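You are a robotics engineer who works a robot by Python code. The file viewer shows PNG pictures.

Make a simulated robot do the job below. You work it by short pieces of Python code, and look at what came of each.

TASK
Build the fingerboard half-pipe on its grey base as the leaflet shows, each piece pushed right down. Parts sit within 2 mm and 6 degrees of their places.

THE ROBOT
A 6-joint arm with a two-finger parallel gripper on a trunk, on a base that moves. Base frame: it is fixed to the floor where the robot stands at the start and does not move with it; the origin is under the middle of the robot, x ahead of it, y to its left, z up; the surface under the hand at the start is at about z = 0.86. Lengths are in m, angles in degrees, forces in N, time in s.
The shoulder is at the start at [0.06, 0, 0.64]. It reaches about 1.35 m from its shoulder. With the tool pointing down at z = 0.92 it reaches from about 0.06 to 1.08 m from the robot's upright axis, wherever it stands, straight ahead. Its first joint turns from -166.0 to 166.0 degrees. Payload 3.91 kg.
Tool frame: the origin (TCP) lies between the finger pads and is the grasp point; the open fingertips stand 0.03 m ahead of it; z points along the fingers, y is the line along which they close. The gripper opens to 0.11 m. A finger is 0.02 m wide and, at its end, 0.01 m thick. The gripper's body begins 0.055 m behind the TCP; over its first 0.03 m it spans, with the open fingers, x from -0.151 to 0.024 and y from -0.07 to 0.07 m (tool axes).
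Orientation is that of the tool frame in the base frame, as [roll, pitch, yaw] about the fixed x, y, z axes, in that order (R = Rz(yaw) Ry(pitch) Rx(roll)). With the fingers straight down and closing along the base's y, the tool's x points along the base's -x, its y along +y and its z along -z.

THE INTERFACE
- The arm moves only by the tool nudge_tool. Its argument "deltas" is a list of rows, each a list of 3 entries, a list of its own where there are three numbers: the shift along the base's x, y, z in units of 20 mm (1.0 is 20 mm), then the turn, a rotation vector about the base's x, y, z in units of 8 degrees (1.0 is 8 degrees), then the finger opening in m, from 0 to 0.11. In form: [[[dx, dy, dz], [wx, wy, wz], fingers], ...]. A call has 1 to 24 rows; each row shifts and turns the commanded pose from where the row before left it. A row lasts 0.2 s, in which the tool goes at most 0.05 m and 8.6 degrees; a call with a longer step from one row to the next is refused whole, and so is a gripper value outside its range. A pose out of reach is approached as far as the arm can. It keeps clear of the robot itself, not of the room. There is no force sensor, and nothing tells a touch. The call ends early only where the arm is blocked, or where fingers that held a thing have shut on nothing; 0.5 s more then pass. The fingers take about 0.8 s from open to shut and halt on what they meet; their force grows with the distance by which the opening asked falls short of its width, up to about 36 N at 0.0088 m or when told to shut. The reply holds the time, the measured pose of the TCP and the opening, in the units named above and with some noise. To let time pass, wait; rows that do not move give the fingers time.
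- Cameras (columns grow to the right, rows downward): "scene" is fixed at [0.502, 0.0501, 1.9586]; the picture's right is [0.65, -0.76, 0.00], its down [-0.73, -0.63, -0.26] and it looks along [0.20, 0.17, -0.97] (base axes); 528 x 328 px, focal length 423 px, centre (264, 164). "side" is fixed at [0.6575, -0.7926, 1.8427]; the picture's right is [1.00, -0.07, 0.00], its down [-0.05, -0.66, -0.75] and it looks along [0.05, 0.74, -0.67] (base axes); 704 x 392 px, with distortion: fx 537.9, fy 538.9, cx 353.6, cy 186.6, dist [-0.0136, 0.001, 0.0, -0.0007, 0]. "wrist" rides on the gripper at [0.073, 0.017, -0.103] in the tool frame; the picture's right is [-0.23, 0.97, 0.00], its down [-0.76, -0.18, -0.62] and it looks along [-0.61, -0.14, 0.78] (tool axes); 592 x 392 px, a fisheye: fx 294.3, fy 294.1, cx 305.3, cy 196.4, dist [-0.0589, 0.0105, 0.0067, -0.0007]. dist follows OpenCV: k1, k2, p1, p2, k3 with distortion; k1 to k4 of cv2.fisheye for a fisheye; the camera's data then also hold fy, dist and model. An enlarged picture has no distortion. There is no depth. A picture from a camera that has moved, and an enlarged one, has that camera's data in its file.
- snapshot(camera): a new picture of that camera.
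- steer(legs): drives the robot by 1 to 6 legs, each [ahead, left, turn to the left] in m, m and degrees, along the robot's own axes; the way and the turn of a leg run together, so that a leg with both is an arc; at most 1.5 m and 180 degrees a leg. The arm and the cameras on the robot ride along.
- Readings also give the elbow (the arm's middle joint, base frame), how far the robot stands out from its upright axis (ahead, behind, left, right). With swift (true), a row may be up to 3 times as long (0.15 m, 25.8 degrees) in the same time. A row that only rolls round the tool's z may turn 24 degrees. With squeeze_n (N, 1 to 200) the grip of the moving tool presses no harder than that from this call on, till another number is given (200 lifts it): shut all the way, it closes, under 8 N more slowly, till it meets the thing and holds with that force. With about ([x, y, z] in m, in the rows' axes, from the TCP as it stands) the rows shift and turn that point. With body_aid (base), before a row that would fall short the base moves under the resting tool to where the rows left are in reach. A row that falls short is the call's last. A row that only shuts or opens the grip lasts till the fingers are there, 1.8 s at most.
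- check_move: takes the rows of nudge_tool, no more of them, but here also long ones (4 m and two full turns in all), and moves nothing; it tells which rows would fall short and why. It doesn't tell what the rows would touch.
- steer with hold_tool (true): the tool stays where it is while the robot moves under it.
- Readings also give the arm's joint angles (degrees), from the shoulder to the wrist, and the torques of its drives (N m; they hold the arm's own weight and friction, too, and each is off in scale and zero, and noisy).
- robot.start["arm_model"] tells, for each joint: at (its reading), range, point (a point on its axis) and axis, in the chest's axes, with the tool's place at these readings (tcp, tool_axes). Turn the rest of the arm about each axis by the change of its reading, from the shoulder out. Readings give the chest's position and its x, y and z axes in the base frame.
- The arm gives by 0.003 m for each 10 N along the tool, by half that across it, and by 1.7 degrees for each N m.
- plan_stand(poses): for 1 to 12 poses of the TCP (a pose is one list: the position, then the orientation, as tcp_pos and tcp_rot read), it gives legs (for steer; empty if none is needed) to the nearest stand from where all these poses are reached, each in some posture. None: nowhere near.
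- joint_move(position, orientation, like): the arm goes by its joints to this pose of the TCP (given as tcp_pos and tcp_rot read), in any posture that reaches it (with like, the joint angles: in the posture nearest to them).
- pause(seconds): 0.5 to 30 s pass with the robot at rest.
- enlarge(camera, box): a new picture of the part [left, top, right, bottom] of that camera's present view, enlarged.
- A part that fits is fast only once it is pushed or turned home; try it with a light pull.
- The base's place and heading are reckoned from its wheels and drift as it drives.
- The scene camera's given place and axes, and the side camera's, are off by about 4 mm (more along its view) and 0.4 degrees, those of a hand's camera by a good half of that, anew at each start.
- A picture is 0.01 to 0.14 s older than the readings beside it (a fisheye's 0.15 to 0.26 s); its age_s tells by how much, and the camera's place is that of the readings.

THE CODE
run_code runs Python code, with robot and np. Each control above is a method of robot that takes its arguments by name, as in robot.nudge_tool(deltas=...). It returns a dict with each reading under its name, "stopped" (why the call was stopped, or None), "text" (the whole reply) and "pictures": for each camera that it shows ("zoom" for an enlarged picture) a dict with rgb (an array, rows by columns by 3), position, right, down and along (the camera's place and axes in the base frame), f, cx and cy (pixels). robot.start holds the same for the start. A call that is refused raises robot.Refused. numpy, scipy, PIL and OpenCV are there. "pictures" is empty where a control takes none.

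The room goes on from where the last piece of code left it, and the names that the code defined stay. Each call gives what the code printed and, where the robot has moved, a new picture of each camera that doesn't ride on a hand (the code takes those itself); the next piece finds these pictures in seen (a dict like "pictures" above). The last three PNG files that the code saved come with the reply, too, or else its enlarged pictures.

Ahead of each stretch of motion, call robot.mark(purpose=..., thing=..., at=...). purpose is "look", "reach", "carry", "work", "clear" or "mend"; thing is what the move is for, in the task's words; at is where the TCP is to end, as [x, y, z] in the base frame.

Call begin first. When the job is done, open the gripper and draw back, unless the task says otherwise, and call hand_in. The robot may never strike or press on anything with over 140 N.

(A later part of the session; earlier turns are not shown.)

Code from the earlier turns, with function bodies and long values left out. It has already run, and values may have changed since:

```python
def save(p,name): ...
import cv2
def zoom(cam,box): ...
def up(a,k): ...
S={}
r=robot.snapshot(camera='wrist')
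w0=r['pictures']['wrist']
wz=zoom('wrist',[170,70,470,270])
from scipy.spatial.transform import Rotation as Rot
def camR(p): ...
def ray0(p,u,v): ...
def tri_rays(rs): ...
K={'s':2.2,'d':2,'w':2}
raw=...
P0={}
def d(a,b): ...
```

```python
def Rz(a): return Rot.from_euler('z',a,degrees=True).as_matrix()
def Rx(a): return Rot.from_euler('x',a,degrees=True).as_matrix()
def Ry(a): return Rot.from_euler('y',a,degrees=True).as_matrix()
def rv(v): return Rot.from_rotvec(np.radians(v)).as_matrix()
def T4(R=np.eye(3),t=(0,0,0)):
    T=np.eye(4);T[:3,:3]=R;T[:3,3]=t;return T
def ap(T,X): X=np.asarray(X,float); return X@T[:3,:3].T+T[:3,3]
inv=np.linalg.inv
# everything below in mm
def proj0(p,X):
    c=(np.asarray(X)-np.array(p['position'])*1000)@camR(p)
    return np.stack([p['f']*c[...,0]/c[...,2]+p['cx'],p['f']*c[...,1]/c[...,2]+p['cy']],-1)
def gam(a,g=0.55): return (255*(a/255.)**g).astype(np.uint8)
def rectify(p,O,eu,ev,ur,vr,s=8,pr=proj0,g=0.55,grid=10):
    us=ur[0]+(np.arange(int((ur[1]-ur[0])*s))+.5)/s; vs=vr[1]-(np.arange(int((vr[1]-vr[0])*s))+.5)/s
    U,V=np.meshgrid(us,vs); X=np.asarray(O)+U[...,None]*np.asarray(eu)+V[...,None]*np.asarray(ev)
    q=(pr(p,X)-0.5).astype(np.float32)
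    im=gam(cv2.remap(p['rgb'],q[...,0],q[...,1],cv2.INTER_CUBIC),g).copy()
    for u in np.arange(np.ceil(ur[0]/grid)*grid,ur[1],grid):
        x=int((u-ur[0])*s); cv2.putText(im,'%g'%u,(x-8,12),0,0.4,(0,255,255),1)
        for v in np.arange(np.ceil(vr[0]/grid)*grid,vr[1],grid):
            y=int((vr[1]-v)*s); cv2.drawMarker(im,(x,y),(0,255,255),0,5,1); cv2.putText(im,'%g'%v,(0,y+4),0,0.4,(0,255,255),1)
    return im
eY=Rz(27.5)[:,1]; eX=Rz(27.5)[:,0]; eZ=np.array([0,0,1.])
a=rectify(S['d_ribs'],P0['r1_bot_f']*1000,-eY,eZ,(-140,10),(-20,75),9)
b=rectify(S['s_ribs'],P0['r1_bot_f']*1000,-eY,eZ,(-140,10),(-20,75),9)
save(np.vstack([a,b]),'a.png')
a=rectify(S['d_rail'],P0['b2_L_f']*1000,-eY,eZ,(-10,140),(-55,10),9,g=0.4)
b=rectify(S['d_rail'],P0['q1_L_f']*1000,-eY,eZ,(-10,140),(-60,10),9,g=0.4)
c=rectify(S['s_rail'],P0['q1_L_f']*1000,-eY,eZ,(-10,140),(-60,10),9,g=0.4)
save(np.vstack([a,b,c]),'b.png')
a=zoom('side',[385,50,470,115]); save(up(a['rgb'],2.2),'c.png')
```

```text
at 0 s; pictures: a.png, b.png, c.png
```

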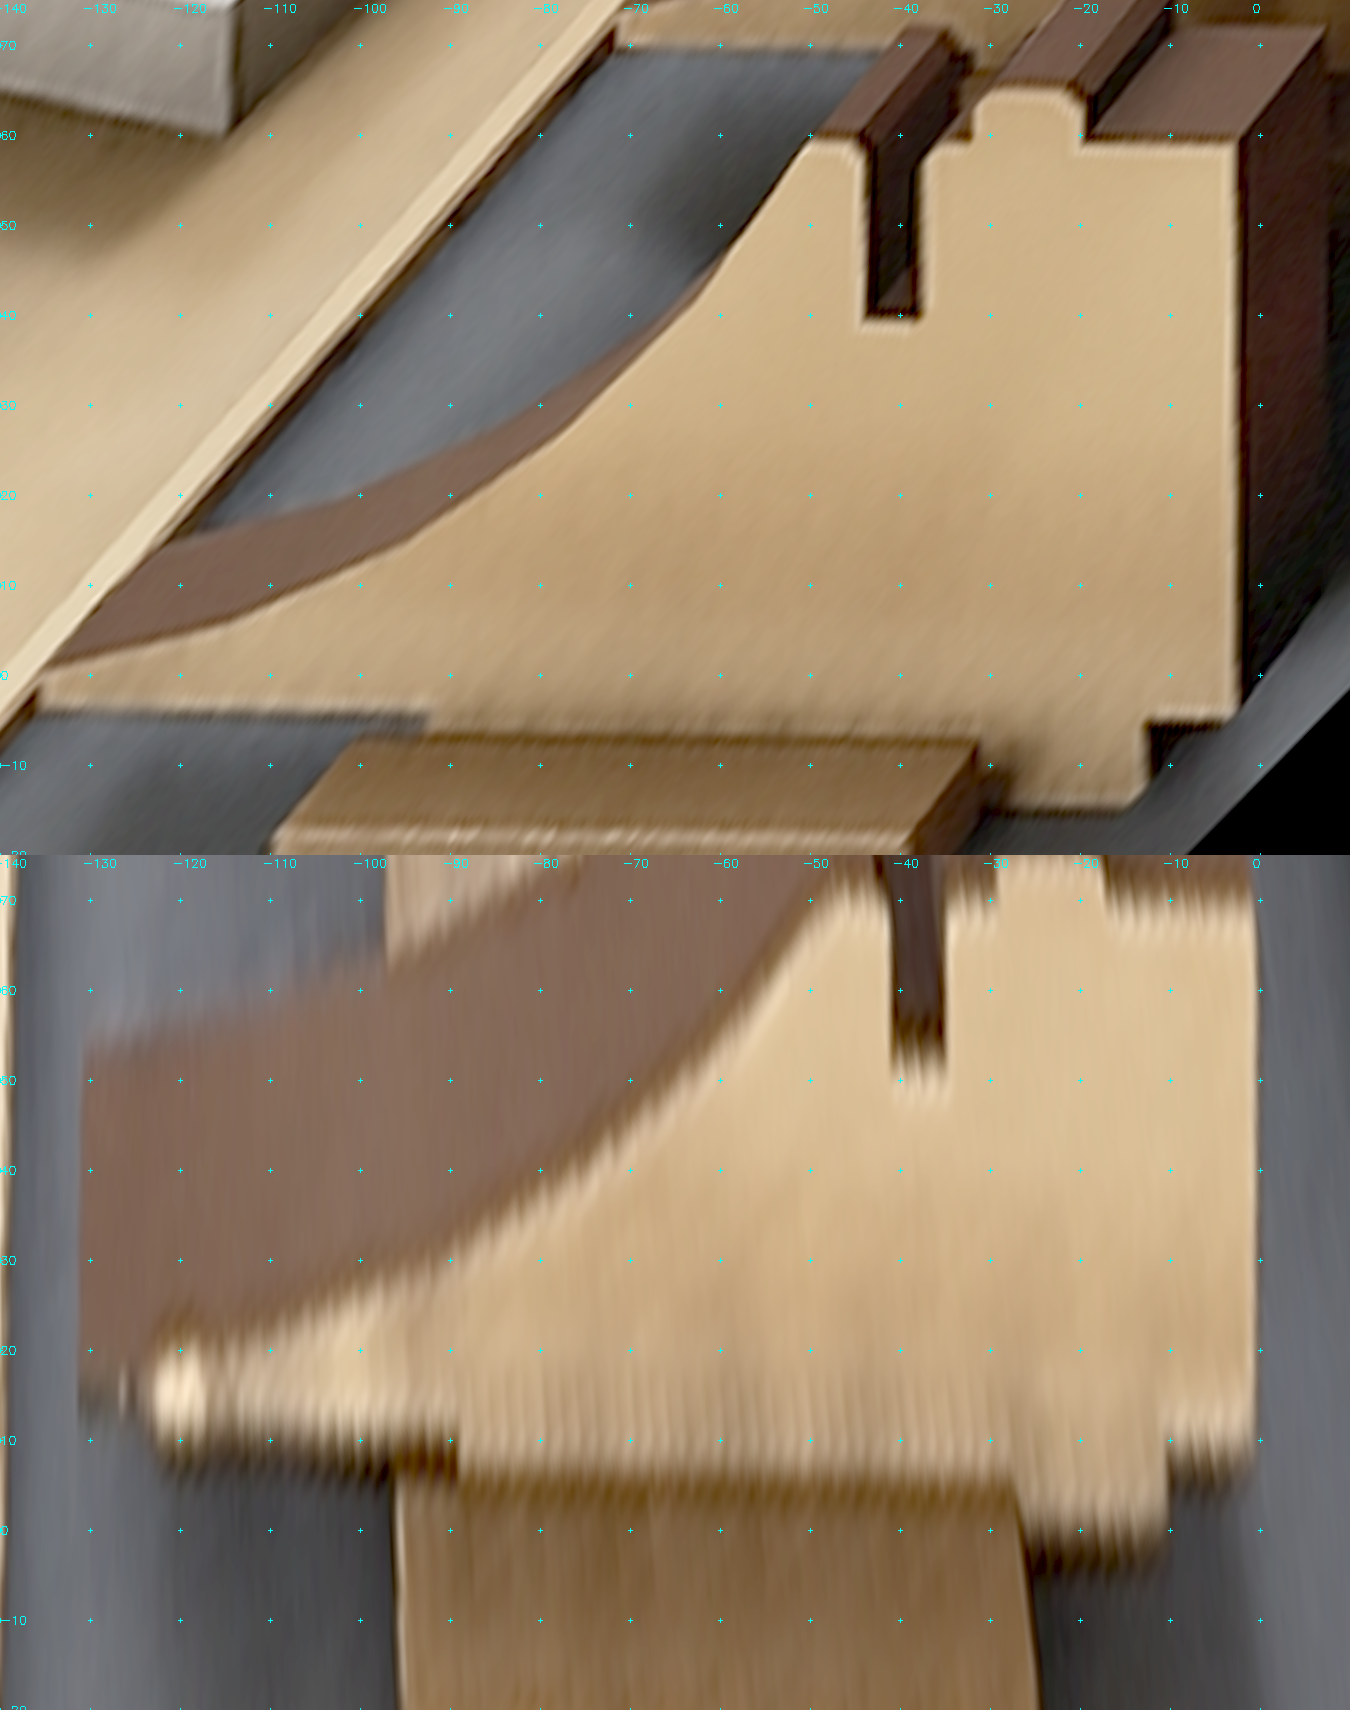

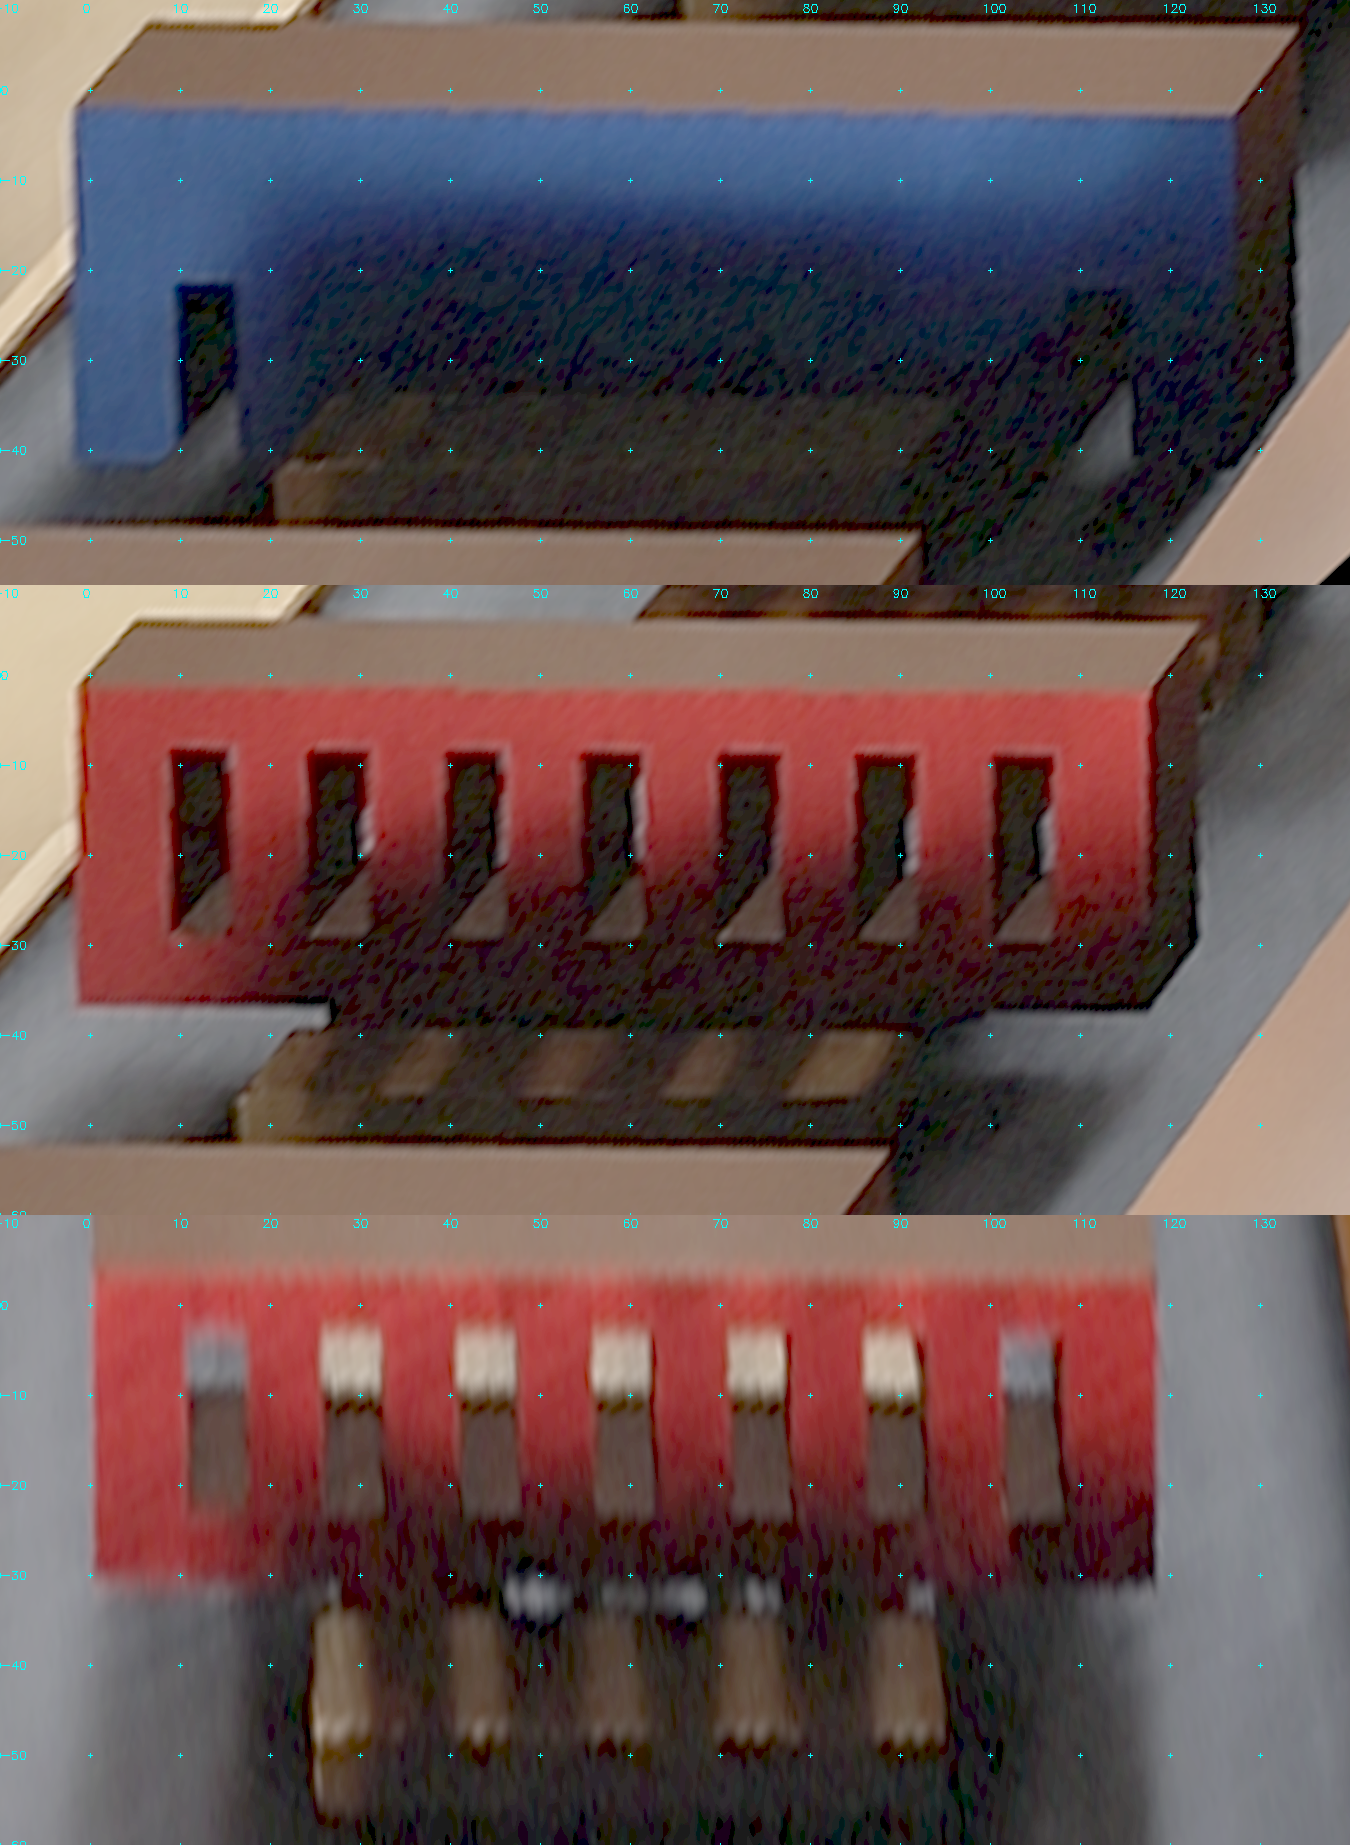

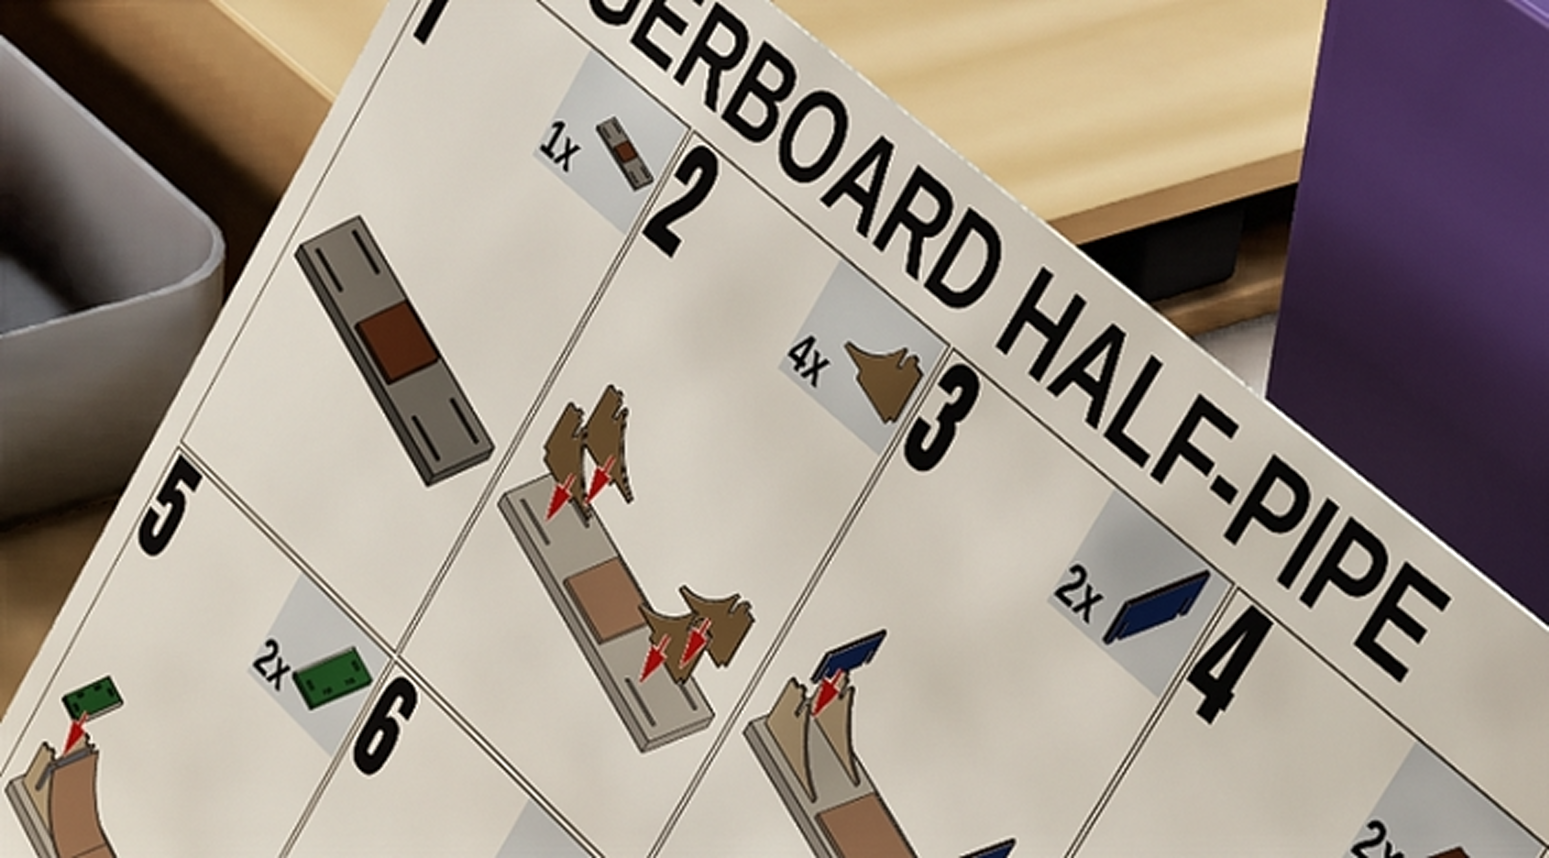

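```python
import time
from scipy.ndimage import map_coordinates, gaussian_filter
for i in range(4):
    r=robot.snapshot(camera='wrist'); p=r['pictures']['wrist']; print(p['position'],p['right'],p['along'],r['taken'],np.abs(p['rgb'].astype(int)-w0['rgb']).mean())
P={}
class Mesh:
    def __init__(s): s.V=[];s.E=[];s.F=[]
    def prism(s,loops,lo,hi,ax,edges=True,cross=None):
        # ax: extrusion axis; polygon coords are the two others in order
        o=[i for i in range(3) if i!=ax]; caps=[[],[]]
        for li,L in enumerate(loops):
            n=len(L); b=len(s.V)
            for h in (lo,hi):
                for q in L:
                    v=[0,0,0]; v[ax]=h; v[o[0]]=q[0]; v[o[1]]=q[1]; s.V.append(v)
            caps[0].append(list(range(b,b+n))); caps[1].append(list(range(b+n,b+2*n)))
            for i in range(n):
                j=(i+1)%n
                if edges:
                    s.E+= [(b+i,b+j),(b+n+i,b+n+j)]
                    if cross is None or i in cross: s.E.append((b+i,b+n+i))
                s.F.append([[b+i,b+j,b+n+j,b+n+i]])
        s.F+=caps; return s
    def box(s,x0,x1,y0,y1,z0,z1,edges=True): return s.prism([rect(x0,x1,y0,y1)],z0,z1,2,edges)
    def done(s): s.V=np.array(s.V,float); return s
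def rect(x0,x1,y0,y1): return [(x0,y0),(x1,y0),(x1,y1),(x0,y1)]
def crect(x,y,w,h): return rect(x-w/2,x+w/2,y-h/2,y+h/2)
P.update(t=5.7,bL=431,bW=158,bH=15,fL=107,fW=128.4,fH=5.7,sX=49.4,sY=157,sL=79.3,sW=6.3,
 rH=64.0,rT0=17.3,rT1=29.2,rTh=5.7,rN0=35.1,rN1=41.5,rNd=20,rC=47.6,rL=131.6,rTip=4.3,rB0=10.3,rB1=89,rBh=9.5,
 rc1=46,rc2=31.7,rc3=19.8,rc4=10.7,
 cL=128.4,cH=40,cNw=6.4,cNd=20,cX=49.4,qL=118.5,qH=35,qX=25,qTw=12,qTh=9,
 dL=128.5,dW=48,dT=5.7,dHy=23.2,dHx=49.4,dHl=13,dHw=7,dQy=10,dQx=25,dQl=14,dQw=6.5,
 hW=128.6,hR=120,hA=29.5,hT=4.0)
def g_base(P):
    m=Mesh(); m.prism([crect(0,0,P['bW'],P['bL'])]+[crect(sx*P['sX'],sy*P['sY'],P['sW'],P['sL']) for sx in(-1,1) for sy in (-1,1)],-P['bH'],0,2)
    V=m.V; m.E=[e for e in m.E if (V[e[0]][2]==0 and V[e[1]][2]==0) or max(e)<8]
    m.box(-P['fW']/2,P['fW']/2,-P['fL']/2,P['fL']/2,0.01,P['fH']); return m.done()
def g_rib(P):
    H=P['rH'];h=P['rTh'];c=1.9
    L=[(0,0),(0,H),(P['rT0'],H),(P['rT0'],H+h-c),(P['rT0']+c,H+h),(P['rT1']-c,H+h),(P['rT1'],H+h-c),(P['rT1'],H),(P['rN0']-c,H),(P['rN0'],H-c),(P['rN0'],H-P['rNd']),(P['rN1'],H-P['rNd']),(P['rN1'],H-c),(P['rN1']+c,H),(P['rC'],H),(60.2,P['rc1']),(74.7,P['rc2']),(91.5,P['rc3']),(110.8,P['rc4']),(P['rL'],P['rTip']),(P['rL'],0),(P['rB1'],0),(P['rB1'],-P['rBh']+c),(P['rB1']-c,-P['rBh']),(P['rB0']+c,-P['rBh']),(P['rB0'],-P['rBh']+c),(P['rB0'],0)]
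    return Mesh().prism([L],-P['t']/2,P['t']/2,0,cross=[0,1,2,5,10,11,14,19,20,24,25]).done()
def g_brace(P):
    l=P['cL']/2;H=P['cH'];w=P['cNw']/2;c=1.9;L=[(l,-H),(l,0),(-l,0),(-l,-H)]
    for x in(-P['cX'],P['cX']): L+=[(x-w-c,-H),(x-w,-H+c),(x-w,-H+P['cNd']),(x+w,-H+P['cNd']),(x+w,-H+c),(x+w+c,-H)]
    return Mesh().prism([L],-P['t']/2,P['t']/2,0,cross=[0,1,2,3]).done()
def g_rail(P):
    l=P['qL']/2;H=P['qH'];w=P['qTw']/2;c=1.9;h=P['qTh'];L=[(l,-H),(l,0),(-l,0),(-l,-H)]
    for x in(-P['qX'],P['qX']): L+=[(x-w,-H),(x-w,-H-h+c),(x-w+c,-H-h),(x+w-c,-H-h),(x+w,-H-h+c),(x+w,-H)]
    return Mesh().prism([L],-P['t']/2,P['t']/2,0,cross=[0,1,2,3]).done()
def g_deck(P): # origin: top, middle of the back edge; +y to the coping
    m=Mesh(); m.prism([rect(-P['dL']/2,P['dL']/2,0,P['dW'])]+[crect(s*P['dHx'],P['dHy'],P['dHw'],P['dHl']) for s in(-1,1)]+[crect(s*P['dQx'],P['dQy'],P['dQl'],P['dQw']) for s in(-1,1)],-P['dT'],0,2)
    V=m.V; m.E=[e for e in m.E if ((V[e[0]][2]==0 and V[e[1]][2]==0) or max(e)<8) and not (V[e[0]][1]==P['dW'] and V[e[1]][1]==P['dW'])]
    return m.done()
def g_sheet(P): # origin: middle of the top face; arc in y-z
    R=P['hR'];a=np.radians(np.linspace(-P['hA'],P['hA'],13));R2=R+P['hT']
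    L=[(R*np.sin(x),R-R*np.cos(x)) for x in a]+[(R2*np.sin(x),R-R2*np.cos(x)) for x in a[::-1]]
    return Mesh().prism([L],-P['hW']/2,P['hW']/2,0,cross=[0,12,13,25]).done()
AX=['x','y','z','a','b','c']
def setpose(n,T):
    e=Rot.from_matrix(T[:3,:3]).as_euler('xyz',degrees=True)
    for k,v in zip(AX,list(T[:3,3])+list(e)): P[n+'.'+k]=float(v)
def pose(n,Q=None):
    Q=Q or P; return T4(Rot.from_euler('xyz',[Q[n+'.a'],Q[n+'.b'],Q[n+'.c']],degrees=True).as_matrix(),[Q[n+'.x'],Q[n+'.y'],Q[n+'.z']])
def keys(n,w='xyzabc'): return [n+'.'+k for k in w]
def show(T): return np.round(np.r_[T[:3,3],Rot.from_matrix(T[:3,:3]).as_euler('xyz',degrees=True)],2)
G={}
def add(n,g,T): G[n]=g; setpose(n,T)
m=lambda *n: np.mean([P0[k] for k in n],0)*1000
add('base',g_base,T4(Rz(23.1),m('Lb','Lf','Rb','Rf')))
for i in range(1,5): add('rib%d'%i,g_rib,T4(Rz(27.5),m('r%d_top_f'%i)+eX*2.85-eZ*64))
for i in (1,2):
    add('brace%d'%i,g_brace,T4(Rz(27.5),m('b%d_L_f'%i,'b%d_R_f'%i)+eX*2.85))
    add('rail%d'%i,g_rail,T4(Rz(27.5),m('q%d_L_f'%i,'q%d_R_f'%i)+eX*2.85))
    add('sheet%d'%i,g_sheet,T4(Rz(27.5),m(*['sh%d_%s'%(i,k) for k in('Lb','Lf','Rb','Rf')])-eZ*15.5))
add('deck1',g_deck,T4(Rz(27.3),m('dk1_1','dk1_2')))
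add('deck2',g_deck,T4(Rz(d('dk2_1','dk2_2')[1]),m('dk2_1','dk2_2')))
for c in('scene','side','wrist'): setpose(c,np.eye(4))
for k,p in S.items(): p['cam']={'s':'scene','d':'side','w':'wrist'}[k[0]]
def camT(p,Q=None):
    Q=Q or P
    if 'T0' not in p: p['T0']=T4(camR(p),np.array(p['position'])*1000)
    if p['cam']=='wrist' and 'st' in p: return pose(p['st'],Q)@TW0@pose('wrist',Q)
    return p['T0']@pose(p['cam'],Q)
def proj(p,X,Q=None,T=None):
    if T is None: T=camT(p,Q)
    c=(np.asarray(X)-T[:3,3])@T[:3,:3]
    z=np.maximum(c[...,2],1)
    return np.stack([p['f']*c[...,0]/z+p['cx'],p['f']*c[...,1]/z+p['cy']],-1)
def ray(p,u,v):
    T=camT(p); dd=T[:3,:3]@np.array([(u-p['cx'])/p['f'],(v-p['cy'])/p['f'],1]); return T[:3,3],dd/np.linalg.norm(dd)
def hidden(C,X,meshes):
    D=X-C; Ln=np.linalg.norm(D,axis=1); hid=np.zeros(len(X),bool)
    for V,F in meshes:
        cen=V.mean(0); rad=np.linalg.norm(V-cen,axis=1).max()
        near=np.where(np.linalg.norm(np.cross(cen-C,D),axis=1)/Ln<rad)[0]
        if not len(near): continue
        Dn=D[near]
        for f in F:
            A=V[f[0]]; n=np.cross(A-A[0],np.roll(A,-1,0)-A[0]).sum(0); nn=np.linalg.norm(n)
            if nn<1e-6: continue
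            n/=nn; den=Dn@n; den[np.abs(den)<1e-9]=1e-9; t=((A[0]-C)@n)/den
            k=np.where((t>0)&((1-t)*Ln[near]>0.35))[0]
            if not len(k): continue
            H=C+t[k,None]*Dn[k]; o=[i for i in range(3) if i!=np.argmax(np.abs(n))]; x=H[:,o[0]][:,None];y=H[:,o[1]][:,None]; cnt=0
            for L in f:
                a=V[L][:,o]; b=np.roll(a,-1,0); dy=b[:,1]-a[:,1]; dy[np.abs(dy)<1e-12]=1e-12
                cnt=cnt+(((a[:,1]>y)!=(b[:,1]>y))&(x<(b[:,0]-a[:,0])*(y-a[:,1])/dy+a[:,0])).sum(1)
            hid[near[k[cnt%2==1]]]=True
    return hid
def world(n,Q=None):
    Q=Q or P; mm=G[n](Q); return ap(pose(n,Q),mm.V),mm
def samples(p,objs,occ=(),step=3.0):
    W={n:world(n) for n in list(objs)+list(occ)}; T=camT(p); out={}
    h,w=p['rgb'].shape[:2]
    for n in objs:
        V,mm=W[n]; q=proj(p,V,T=T); I=[]
        for a,b in mm.E:
            l=np.linalg.norm(q[a]-q[b])
            if l<4: continue
            k=int(min(max(1,(l-3)/step),150))
            I+=[(a,b,t) for t in (1.5+(np.arange(k)+.5)/k*(l-3))/l]
        if not I: continue
        I=np.array(I); a=I[:,0].astype(int);b=I[:,1].astype(int);t=I[:,2:3]
        X=V[a]*(1-t)+V[b]*t; x=proj(p,X,T=T)
        ok=(x[:,0]>4)&(x[:,0]<w-4)&(x[:,1]>4)&(x[:,1]<h-4)
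        a,b,t,X,x=a[ok],b[ok],t[ok],X[ok],x[ok]
        if not len(a): continue
        ok=~hidden(T[:3,3],X,[(v,mq.F) for v,mq in W.values()])
        a,b,t,X,x=a[ok],b[ok],t[ok],X[ok],x[ok]
        if not len(a): continue
        tg=q[b]-q[a]; tg/=np.linalg.norm(tg,axis=1)[:,None]
        out[n]=dict(a=a,b=b,t=t,x=x,tg=tg,n=np.stack([-tg[:,1],tg[:,0]],1))
    return out
def search(p,s,rng,thr=5):
    if 'g' not in p: p['g']=[gaussian_filter(255*(p['rgb'][...,c]/255.)**0.85,0.5) for c in range(3)]
    ds=np.arange(-rng-1,rng+1.01,0.25); pr=0
    for off in(-1.2,0,1.2):
        xy=s['x'][:,None,:]+ds[None,:,None]*s['n'][:,None,:]+off*s['tg'][:,None,:]-0.5
        pr=pr+np.stack([map_coordinates(g,[xy[...,1],xy[...,0]],order=1,mode='nearest') for g in p['g']],-1)/3
    gr=np.linalg.norm(pr[:,4:]-pr[:,:-4],axis=-1); dd=ds[2:-2]
    gr=gaussian_filter(gr,(0,1.0))
    pk=(gr[:,1:-1]>=gr[:,:-2])&(gr[:,1:-1]>gr[:,2:])&(gr[:,1:-1]>thr)&(gr[:,1:-1]>0.3*gr.max(1)[:,None])
    sc=pk*np.sqrt(gr[:,1:-1])*np.exp(-0.5*(dd[1:-1]/(0.7*rng))**2)
    j=sc.argmax(1)+1; i=np.arange(len(j)); ok=sc.max(1)>0
    y0,y1,y2=gr[i,j-1],gr[i,j],gr[i,j+1]; off=dd[j]+0.25*np.clip(0.5*(y0-y2)/np.minimum(y0-2*y1+y2,-1e-6),-1,1)
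    return ok,s['x']+off[:,None]*s['n'],np.clip(y1/25,0.3,1)
def gather(views,rng):
    M=[]
    for p,objs,occ in views:
        for n,s in samples(p,objs,occ,p.get('step',3.0)).items():
            ok,y,w=search(p,s,rng*p.get('rs',1))
            if ok.sum(): M.append((p,n,s['a'][ok],s['b'][ok],s['t'][ok],s['n'][ok],y[ok],w[ok]*p.get('w',1)))
    return M
def resid(M,Q):
    W={};C={};out=[]
    for p,n,a,b,t,nr,y,w in M:
        if n not in W: W[n]=world(n,Q)[0]
        if id(p) not in C: C[id(p)]=camT(p,Q)
        V=W[n]; out.append(w*((proj(p,V[a]*(1-t)+V[b]*t,T=C[id(p)])-y)*nr).sum(1))
    return np.concatenate(out) if out else np.zeros(0)
def fit(views,free,prior={},rngs=(5,3,2,1.5),extra=None,verbose=True,sig=0.6):
    free=list(free); x0={k:P[k] for k in free}
    pri={k:prior.get(k,(x0[k],5.0)) for k in free}
    for rng in rngs:
        M=gather(views,rng)
        fun=lambda Q:(resid(M,Q),extra(Q) if extra else np.zeros(0))
        r0,e0=fun(P); J=np.zeros((len(r0),len(free))); Je=np.zeros((len(e0),len(free)))
        for i,k in enumerate(free):
            Q=dict(P);Q[k]+=1e-3; r,e=fun(Q); J[:,i]=(r-r0)/1e-3; Je[:,i]=(e-e0)/1e-3
        ps=np.array([pri[k][1] for k in free]); pr=np.array([P[k]-pri[k][0] for k in free]); dx=np.zeros(len(free))
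        for it in range(12):
            r=r0+J@dx; w=1/(1+(r/max(0.3,rng*0.15))**2)/sig**2
            H=J.T@(J*w[:,None])+np.diag(1/ps**2)+Je.T@Je; dx=-np.linalg.solve(H,J.T@(w*r0)+pr/ps**2+Je.T@e0)
        for k,v in zip(free,dx): P[k]+=float(v)
    r=resid(M,P)
    if verbose: print('n',len(r),'med |r| px',round(float(np.median(np.abs(r))),3) if len(r) else None)
    return dict(zip(free,np.sqrt(np.diag(inv(H)))))
def overlay(p,objs,occ=(),k=2.5,g=0.7):
    im=gam(up(p['rgb'],k),g).copy()
    for n,s in samples(p,objs,occ,step=3).items():
        for x in s['x']*k: cv2.circle(im,(int(round((x[0]-.5)*16)),int(round((x[1]-.5)*16))),14,(0,255,255),-1,cv2.LINE_AA,4)
    return im
# point-based start for the camera corrections
def ptres(Q):
    out=[]
    Ts={c:camT(S[k],Q) for c,k in(('s','s_b1'),('d','d_b1'))}; Xs={}
    for n,o in raw.items():
        rs=[]
        for k,u,v in o[:2]:
            p=S[k];T=Ts[k[0]];dd=T[:3,:3]@np.array([(u/K[k[0]]-p['cx'])/p['f'],(v/K[k[0]]-p['cy'])/p['f'],1]); rs.append((T[:3,3],dd/np.linalg.norm(dd)))
        nn=np.cross(rs[0][1],rs[1][1]); out.append((rs[0][0]-rs[1][0])@nn/np.linalg.norm(nn)/0.25); Xs[n]=tri_rays(rs)[0]
    for grp in(['Lb','Lf','Rb','Rf']+[k for k in raw if k[0]=='s' and k[1] in 'LR'],[k for k in raw if k[:2]=='dk'],[k for k in raw if k.endswith('top_f')]):
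        z=np.array([Xs[k][2] for k in grp]); out+=list((z-z.mean())/0.3)
    ptres.X=Xs
    return np.array(out)
campri={}
for c,s_ in(('scene',1),('side',1),('wrist',0.55)):
    for k,s in zip(AX,(3,3,5,0.3,0.3,0.3)): campri[c+'.'+k]=(0,s*s_)
fit([],keys('scene')+keys('side'),campri,rngs=(1,1),extra=ptres)
print(show(pose('scene')),show(pose('side')),ptres(P).std())
for n in ['Lb','Lf','Rb','Rf','dk1_2','dk2_1','r1_top_f','r1_bot_f']: print(n,ptres.X[n])
```

```text
[0.3072 0.4727 1.2881] [ 0.2274  0.9738 -0.0001] [ 0.6062 -0.1416 -0.7826]  0.7809067038977753
[0.3072 0.4727 1.2881] [ 0.2274  0.9738 -0.0001] [ 0.6062 -0.1416 -0.7826]  6.212210137433352
[0.3072 0.4727 1.2881] [ 0.2274  0.9738 -0.0001] [ 0.6062 -0.1416 -0.7826]  4.425698657841515
[0.3072 0.4727 1.2881] [ 0.2274  0.9738 -0.0001] [ 0.6062 -0.1416 -0.7826]  5.682525797481155
n 0 med |r| px None
[ 1.54 -0.89 -2.76 -0.38 -0.17 -0.05] [-1.51  0.44  3.58 -0.17 -0.04 -0.1 ] 1.0332266620626895
Lb [616.6764 659.292  879.7452]
Lf [470.9358 596.5114 880.3585]
Rb [787.0295 257.4483 880.5159]
Rf [641.2683 195.5727 879.9259]
dk1_2 [ 782.0963 -188.9131  891.1182]
dk2_1 [996.4742 -19.6837 891.4919]
r1_top_f [694.0711  15.2575 945.234 ]
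r1_bot_f [693.8731  15.0984 882.5498]
at 0 s; pictures: none, as the robot has not moved
```

```python
def Z(cam,box):
    p=robot.enlarge(camera=cam,box=[int(round(b)) for b in box])['pictures']['zoom']; p['cam']=cam; return p
FULL={c:dict(robot.start['pictures'][c],cam=c) for c in('scene','side')}
SZ={'scene':(528,328),'side':(704,392),'wrist':(592,392)}
def ZX(cam,X,k=6):
    u,v=proj(FULL[cam],np.array(X,float)); W,H=SZ[cam]; w,h=W/k,H/k
    u=np.clip(u,w/2,W-w/2); v=np.clip(v,h/2,H-h/2)
    return Z(cam,[u-w/2,v-h/2,u+w/2,v+h/2])
Rt0=Rot.from_euler('xyz',[180,0,180],degrees=True).as_matrix()
TW0=T4(Rt0.T@camR(w0),[73.1,17.05,-103])
Tt=T4(camR(w0),w0['position']*1000)@inv(TW0); print(show(Tt))
setpose('st0',Tt); S['w0']['st']='st0'
P.update(gTip=30,gW=20,gT=10,gStep=6,gT2=14,gB=55,gBy=60,gBx=22,gBz=75,gCy=62,gCx=24)
def mk_grip(n):
    def g(P):
        m=Mesh(); w=P[n+'.w']/2
        for s in(-1,1):
            m.prism([[(s*w,P['gTip']),(s*(w+P['gT']),P['gTip']),(s*(w+P['gT']),P['gStep']),(s*(w+P['gT2']),P['gStep']-2),(s*(w+P['gT2']),-40),(s*w,-40)]],-P['gW']/2,P['gW']/2,0,cross=[0,1])
            m.box(-13,13,s*(w-1),s*(w+17),-55,-40,edges=False)
        m.box(-P['gBx'],P['gBx'],-P['gBy'],P['gBy'],-P['gBz'],-P['gB'],edges=BODY)
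        m.box(-P['gCx'],P['gCx'],-P['gCy'],P['gCy'],-120,-P['gBz'],edges=BODY)
        m.box(-42,42,-42,42,-260,-120,edges=BODY); m.box(-151,-85,-35,35,-150,-62,edges=BODY); m.box(-55,-24,-25,25,-115,-65,edges=BODY);m.box(-100,-30,-18,18,-180,-145,edges=BODY)
        return m.done()
    return g
BODY=True
G['st0']=mk_grip('st0'); P['st0.w']=110
S['d_f']=ZX('side',Tt[:3,3]+[0,0,20]); S['s_f']=ZX('scene',Tt[:3,3]+[0,-40,30])
save(overlay(S['d_f'],['st0'],k=2),'a.png'); save(overlay(S['s_f'],['st0']),'b.png'); save(overlay(S['w0'],['st0','base'],k=2),'c.png')
```

```text
[ 380.3   455.65 1185.1   180.      0.    180.  ]
at 0 s; pictures: a.png, b.png, c.png
```

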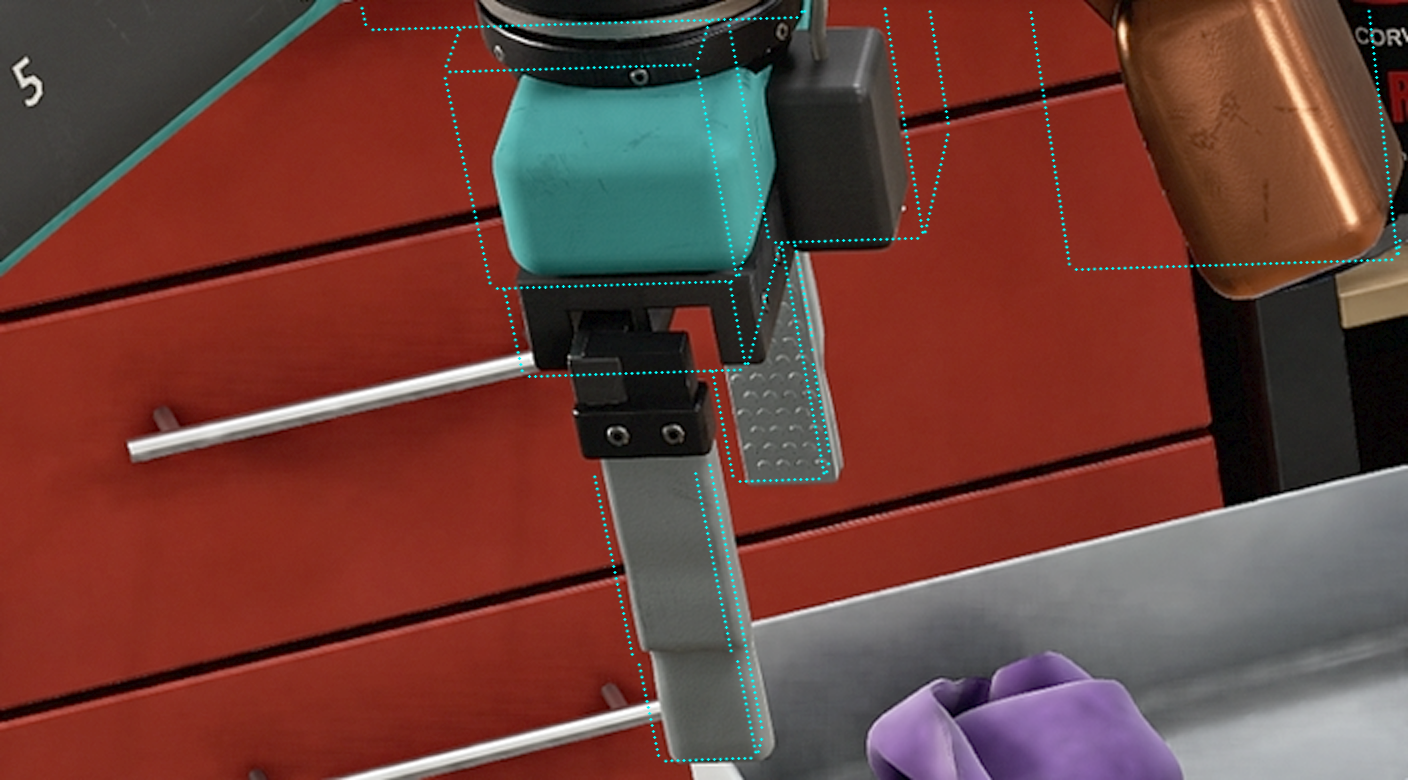

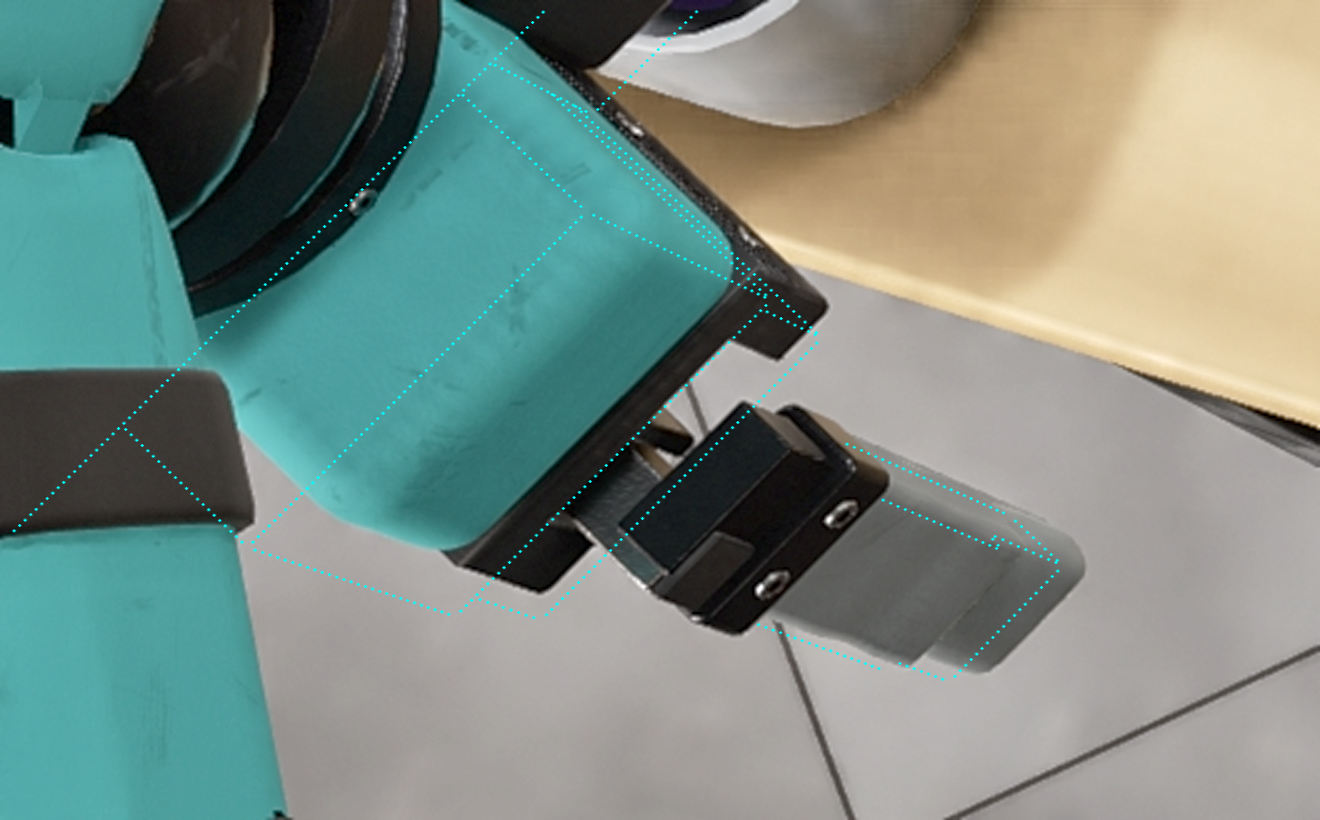

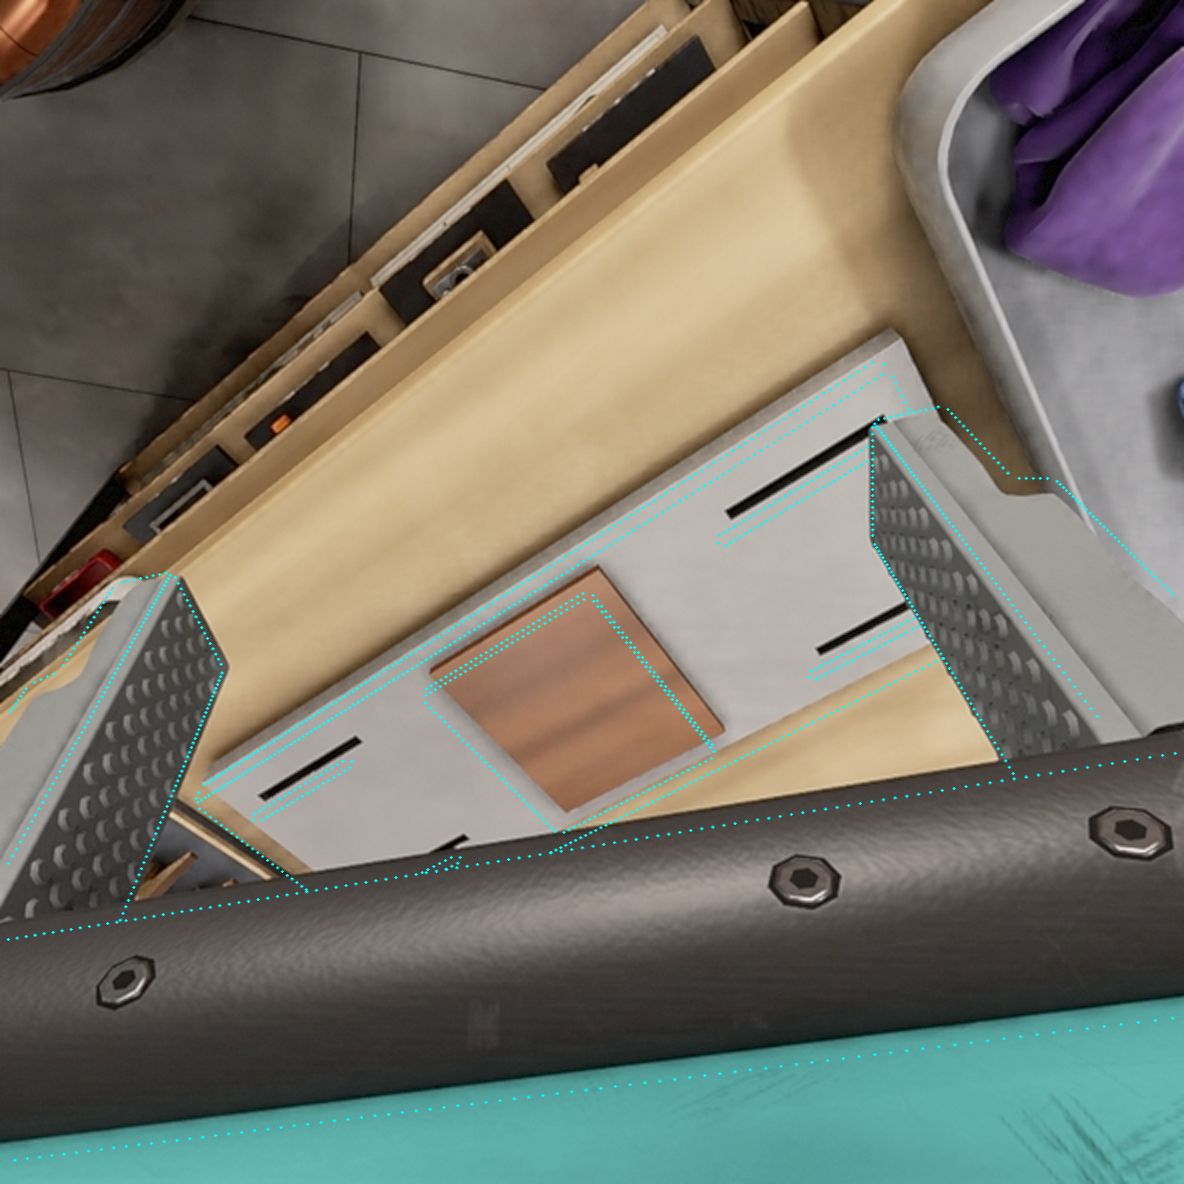

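```python
def rayQ(p,u,v,T):
    dd=T[:3,:3]@np.array([(u-p['cx'])/p['f'],(v-p['cy'])/p['f'],1]); return T[:3,3],dd/np.linalg.norm(dd)
tipobs=[((10,55,30),'w0',435,213.5),((-10,55,30),'w0',435,272.5),((10,-55,30),'w0',91,288.5),((-10,-55,30),'w0',114.5,333.5),((10,55,30),'d_f',373.5,241),((-10,55,30),'d_f',417.5,241)]
def ex2(Q):
    out=list(ptres(Q)); X=ptres.X; Tt=pose('st0',Q)
    for n,o in raw.items():
        if len(o)>2: out+=list((proj(S['w0'],X[n],Q)-np.array(o[2][1:])/2)/0.6)
    for x,k,u,v in tipobs: out+=list((proj(S[k],ap(Tt,x),Q)-[u,v])/1.0)
    sc=[]
    for a,b in(((619,435),(773,584)),((673,433),(841,514))):
        rs=[rayQ(S['d_f'],a[0]/2,a[1]/2,camT(S['d_f'],Q)),rayQ(S['s_f'],b[0]/2.5,b[1]/2.5,camT(S['s_f'],Q))]
        nn=np.cross(rs[0][1],rs[1][1]); out.append((rs[0][0]-rs[1][0])@nn/np.linalg.norm(nn)/0.25); sc.append(ap(inv(Tt),tri_rays(rs)[0]))
    ex2.sc=sc; out.append((sc[0][0]+sc[1][0])/2/0.3); out.append(((sc[0][1]+sc[1][1])/2+70.5)/1.0)
    return np.array(out)
cams=keys('scene')+keys('side')+keys('wrist')
sd=fit([],cams,campri,rngs=(1,1,1),extra=ex2)
print([show(pose(c)) for c in('scene','side','wrist')],ex2(P).std(),ex2.sc)
P0={k:v/1000 for k,v in ptres.X.items()}
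add('base',g_base,T4(Rz(d('Rb','Lb')[1]-90),m('Lb','Lf','Rb','Rf')))
ya=d('r1_top_f','r4_top_f')[1]; print(ya)
for i in range(1,5): add('rib%d'%i,g_rib,T4(Rz(ya),m('r%d_top_f'%i)+eX*2.85-eZ*64))
for i in (1,2):
    add('brace%d'%i,g_brace,T4(Rz(ya),m('b%d_L_f'%i,'b%d_R_f'%i)+eX*2.85))
    add('rail%d'%i,g_rail,T4(Rz(ya),m('q%d_L_f'%i,'q%d_R_f'%i)+eX*2.85))
    add('sheet%d'%i,g_sheet,T4(Rz(ya),m(*['sh%d_%s'%(i,k) for k in('Lb','Lf','Rb','Rf')])-eZ*15.5))
add('deck1',g_deck,T4(Rz(d('dk1_2','dk1_1')[1]),m('dk1_1','dk1_2')))
add('deck2',g_deck,T4(Rz(d('dk2_1','dk2_2')[1]),m('dk2_1','dk2_2')))
P['qt']=5.2
def g_rail(P):
    l=P['qL']/2;H=P['qH'];w=P['qTw']/2;c=1.9;h=P['qTh'];L=[(l,-H),(l,0),(-l,0),(-l,-H)]
    for x in(-P['qX'],P['qX']): L+=[(x-w,-H),(x-w,-H-h+c),(x-w+c,-H-h),(x+w-c,-H-h),(x+w,-H-h+c),(x+w,-H)]
    return Mesh().prism([L],-P['qt']/2,P['qt']/2,0,cross=[0,1,2,3]).done()
G['rail1']=G['rail2']=g_rail
ribs=['rib1','rib2','rib3','rib4']; parts=ribs+['brace1','brace2','rail1','rail2','sheet1','sheet2','deck1','deck2']
V0=[(S[k],['base'],['st0']+parts) for k in('s_b1','s_b2','d_b1','d_b2','w0')]+[(S[k],parts,[]) for k in('s_ribs','s_rail','d_ribs','d_rail','s_sh1','s_sh2','d_sh1','d_sh2','d_deck1','d_deck2')]
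shape='t qt bL bW bH fL fW fH sX sY sL sW rH rT0 rT1 rTh rN0 rN1 rNd rC rL rTip rB0 rB1 rBh rc1 rc2 rc3 rc4 cL cH cNw cNd cX qL qH dL dT dHy dHx dHl dHw dQy dQx dQl dQw hW hR hA hT'.split()
fr=keys('base','xyzc')+sum([keys(n,'xyzc') for n in parts],[])+['sheet1.a','sheet2.a']
t0=time.time()
sd=fit(V0,fr+shape,{'hR':(120,30)},rngs=(4,3,2))
sd=fit(V0,fr+shape+cams,dict(campri,hR=(120,30)),rngs=(2,1.5),extra=lambda Q:ex2(Q)[-16:])
print(time.time()-t0)
print({k:round(P[k],2) for k in shape})
for n in ['base']+parts+['scene','side','wrist']: print(n,show(pose(n)))
save(np.vstack([overlay(S['d_ribs'],parts,k=2),overlay(S['d_rail'],parts,k=2)]),'a.png'); save(np.vstack([overlay(S['s_ribs'],parts),overlay(S['s_sh1'],parts)]),'b.png'); save(np.vstack([overlay(S['d_sh1'],parts,k=2,g=0.45),overlay(S['d_b2'],['base'],k=2)]),'c.png')
```

```text
n 0 med |r| px None
[array([-1.74, -2.22, -2.83, -0.4 , -0.25, -0.18]), array([-0.7 , -0.12,  4.37, -0.17, -0.16, -0.19]), array([-0.18, -0.52, -2.86, -0.19, -0.1 , -0.02])] 0.9755626342540646 [array([  5.4441, -70.0841, -47.1312]), array([ -5.3229, -69.9908, -47.1522])]
27.76
n 16067 med |r| px 0.117
n 15884 med |r| px 0.1
8.502619743347168
{'t': 6.08, 'qt': 5.18, 'bL': 437.54, 'bW': 159.04, 'bH': 15.56, 'fL': 108.71, 'fW': 129.29, 'fH': 6.04, 'sX': 49.74, 'sY': 159.13, 'sL': 80.19, 'sW': 6.35, 'rH': 63.72, 'rT0': 16.97, 'rT1': 28.94, 'rTh': 5.95, 'rN0': 34.62, 'rN1': 41.16, 'rNd': 19.84, 'rC': 47.37, 'rL': 132.85, 'rTip': 3.9, 'rB0': 9.88, 'rB1': 89.69, 'rBh': 9.74, 'rc1': 45.6, 'rc2': 31.11, 'rc3': 19.19, 'rc4': 9.87, 'cL': 129.32, 'cH': 39.6, 'cNw': 6.91, 'cNd': 20.08, 'cX': 49.72, 'qL': 119.25, 'qH': 35.64, 'dL': 129.39, 'dT': 5.67, 'dHy': 25.32, 'dHx': 49.79, 'dHl': 12.85, 'dHw': 7.04, 'dQy': 9.4, 'dQx': 24.91, 'dQl': 14.84, 'dQw': 5.81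, 'hW': 129.56, 'hR': 119.72, 'hA': 29.96, 'hT': 4.02}
base [626.1  431.81 877.32   0.     0.    23.16]
rib1 [695.11  20.57 878.03   0.     0.    27.59]
rib2 [725.07  36.24 878.1    0.     0.    27.6 ]
rib3 [755.08  51.91 878.11   0.     0.    27.61]
rib4 [785.07  67.58 878.13   0.     0.    27.61]
brace1 [789.99 139.8  907.82   0.     0.    27.57]
brace2 [819.97 155.45 907.85   0.     0.    27.59]
rail1 [850.01 171.13 913.91   0.     0.    27.59]
rail2 [879.99 186.85 913.9    0.     0.    27.59]
sheet1 [774.37 -32.27 879.12  -0.02   0.    27.59]
sheet2 [901.38  34.04 879.23   0.     0.    27.58]
deck1 [ 838.66 -155.37  887.92    0.      0.     27.63]
deck2 [ 940.06  -47.42  887.93    0.      0.   -149.63]
scene [-1.37 -2.33 -1.85 -0.43 -0.27 -0.19]
side [-0.41 -0.67  5.05 -0.19 -0.19 -0.16]
wrist [ 0.02 -0.21 -2.71 -0.05 -0.17 -0.01]
at 0 s; pictures: a.png, b.png, c.png
```

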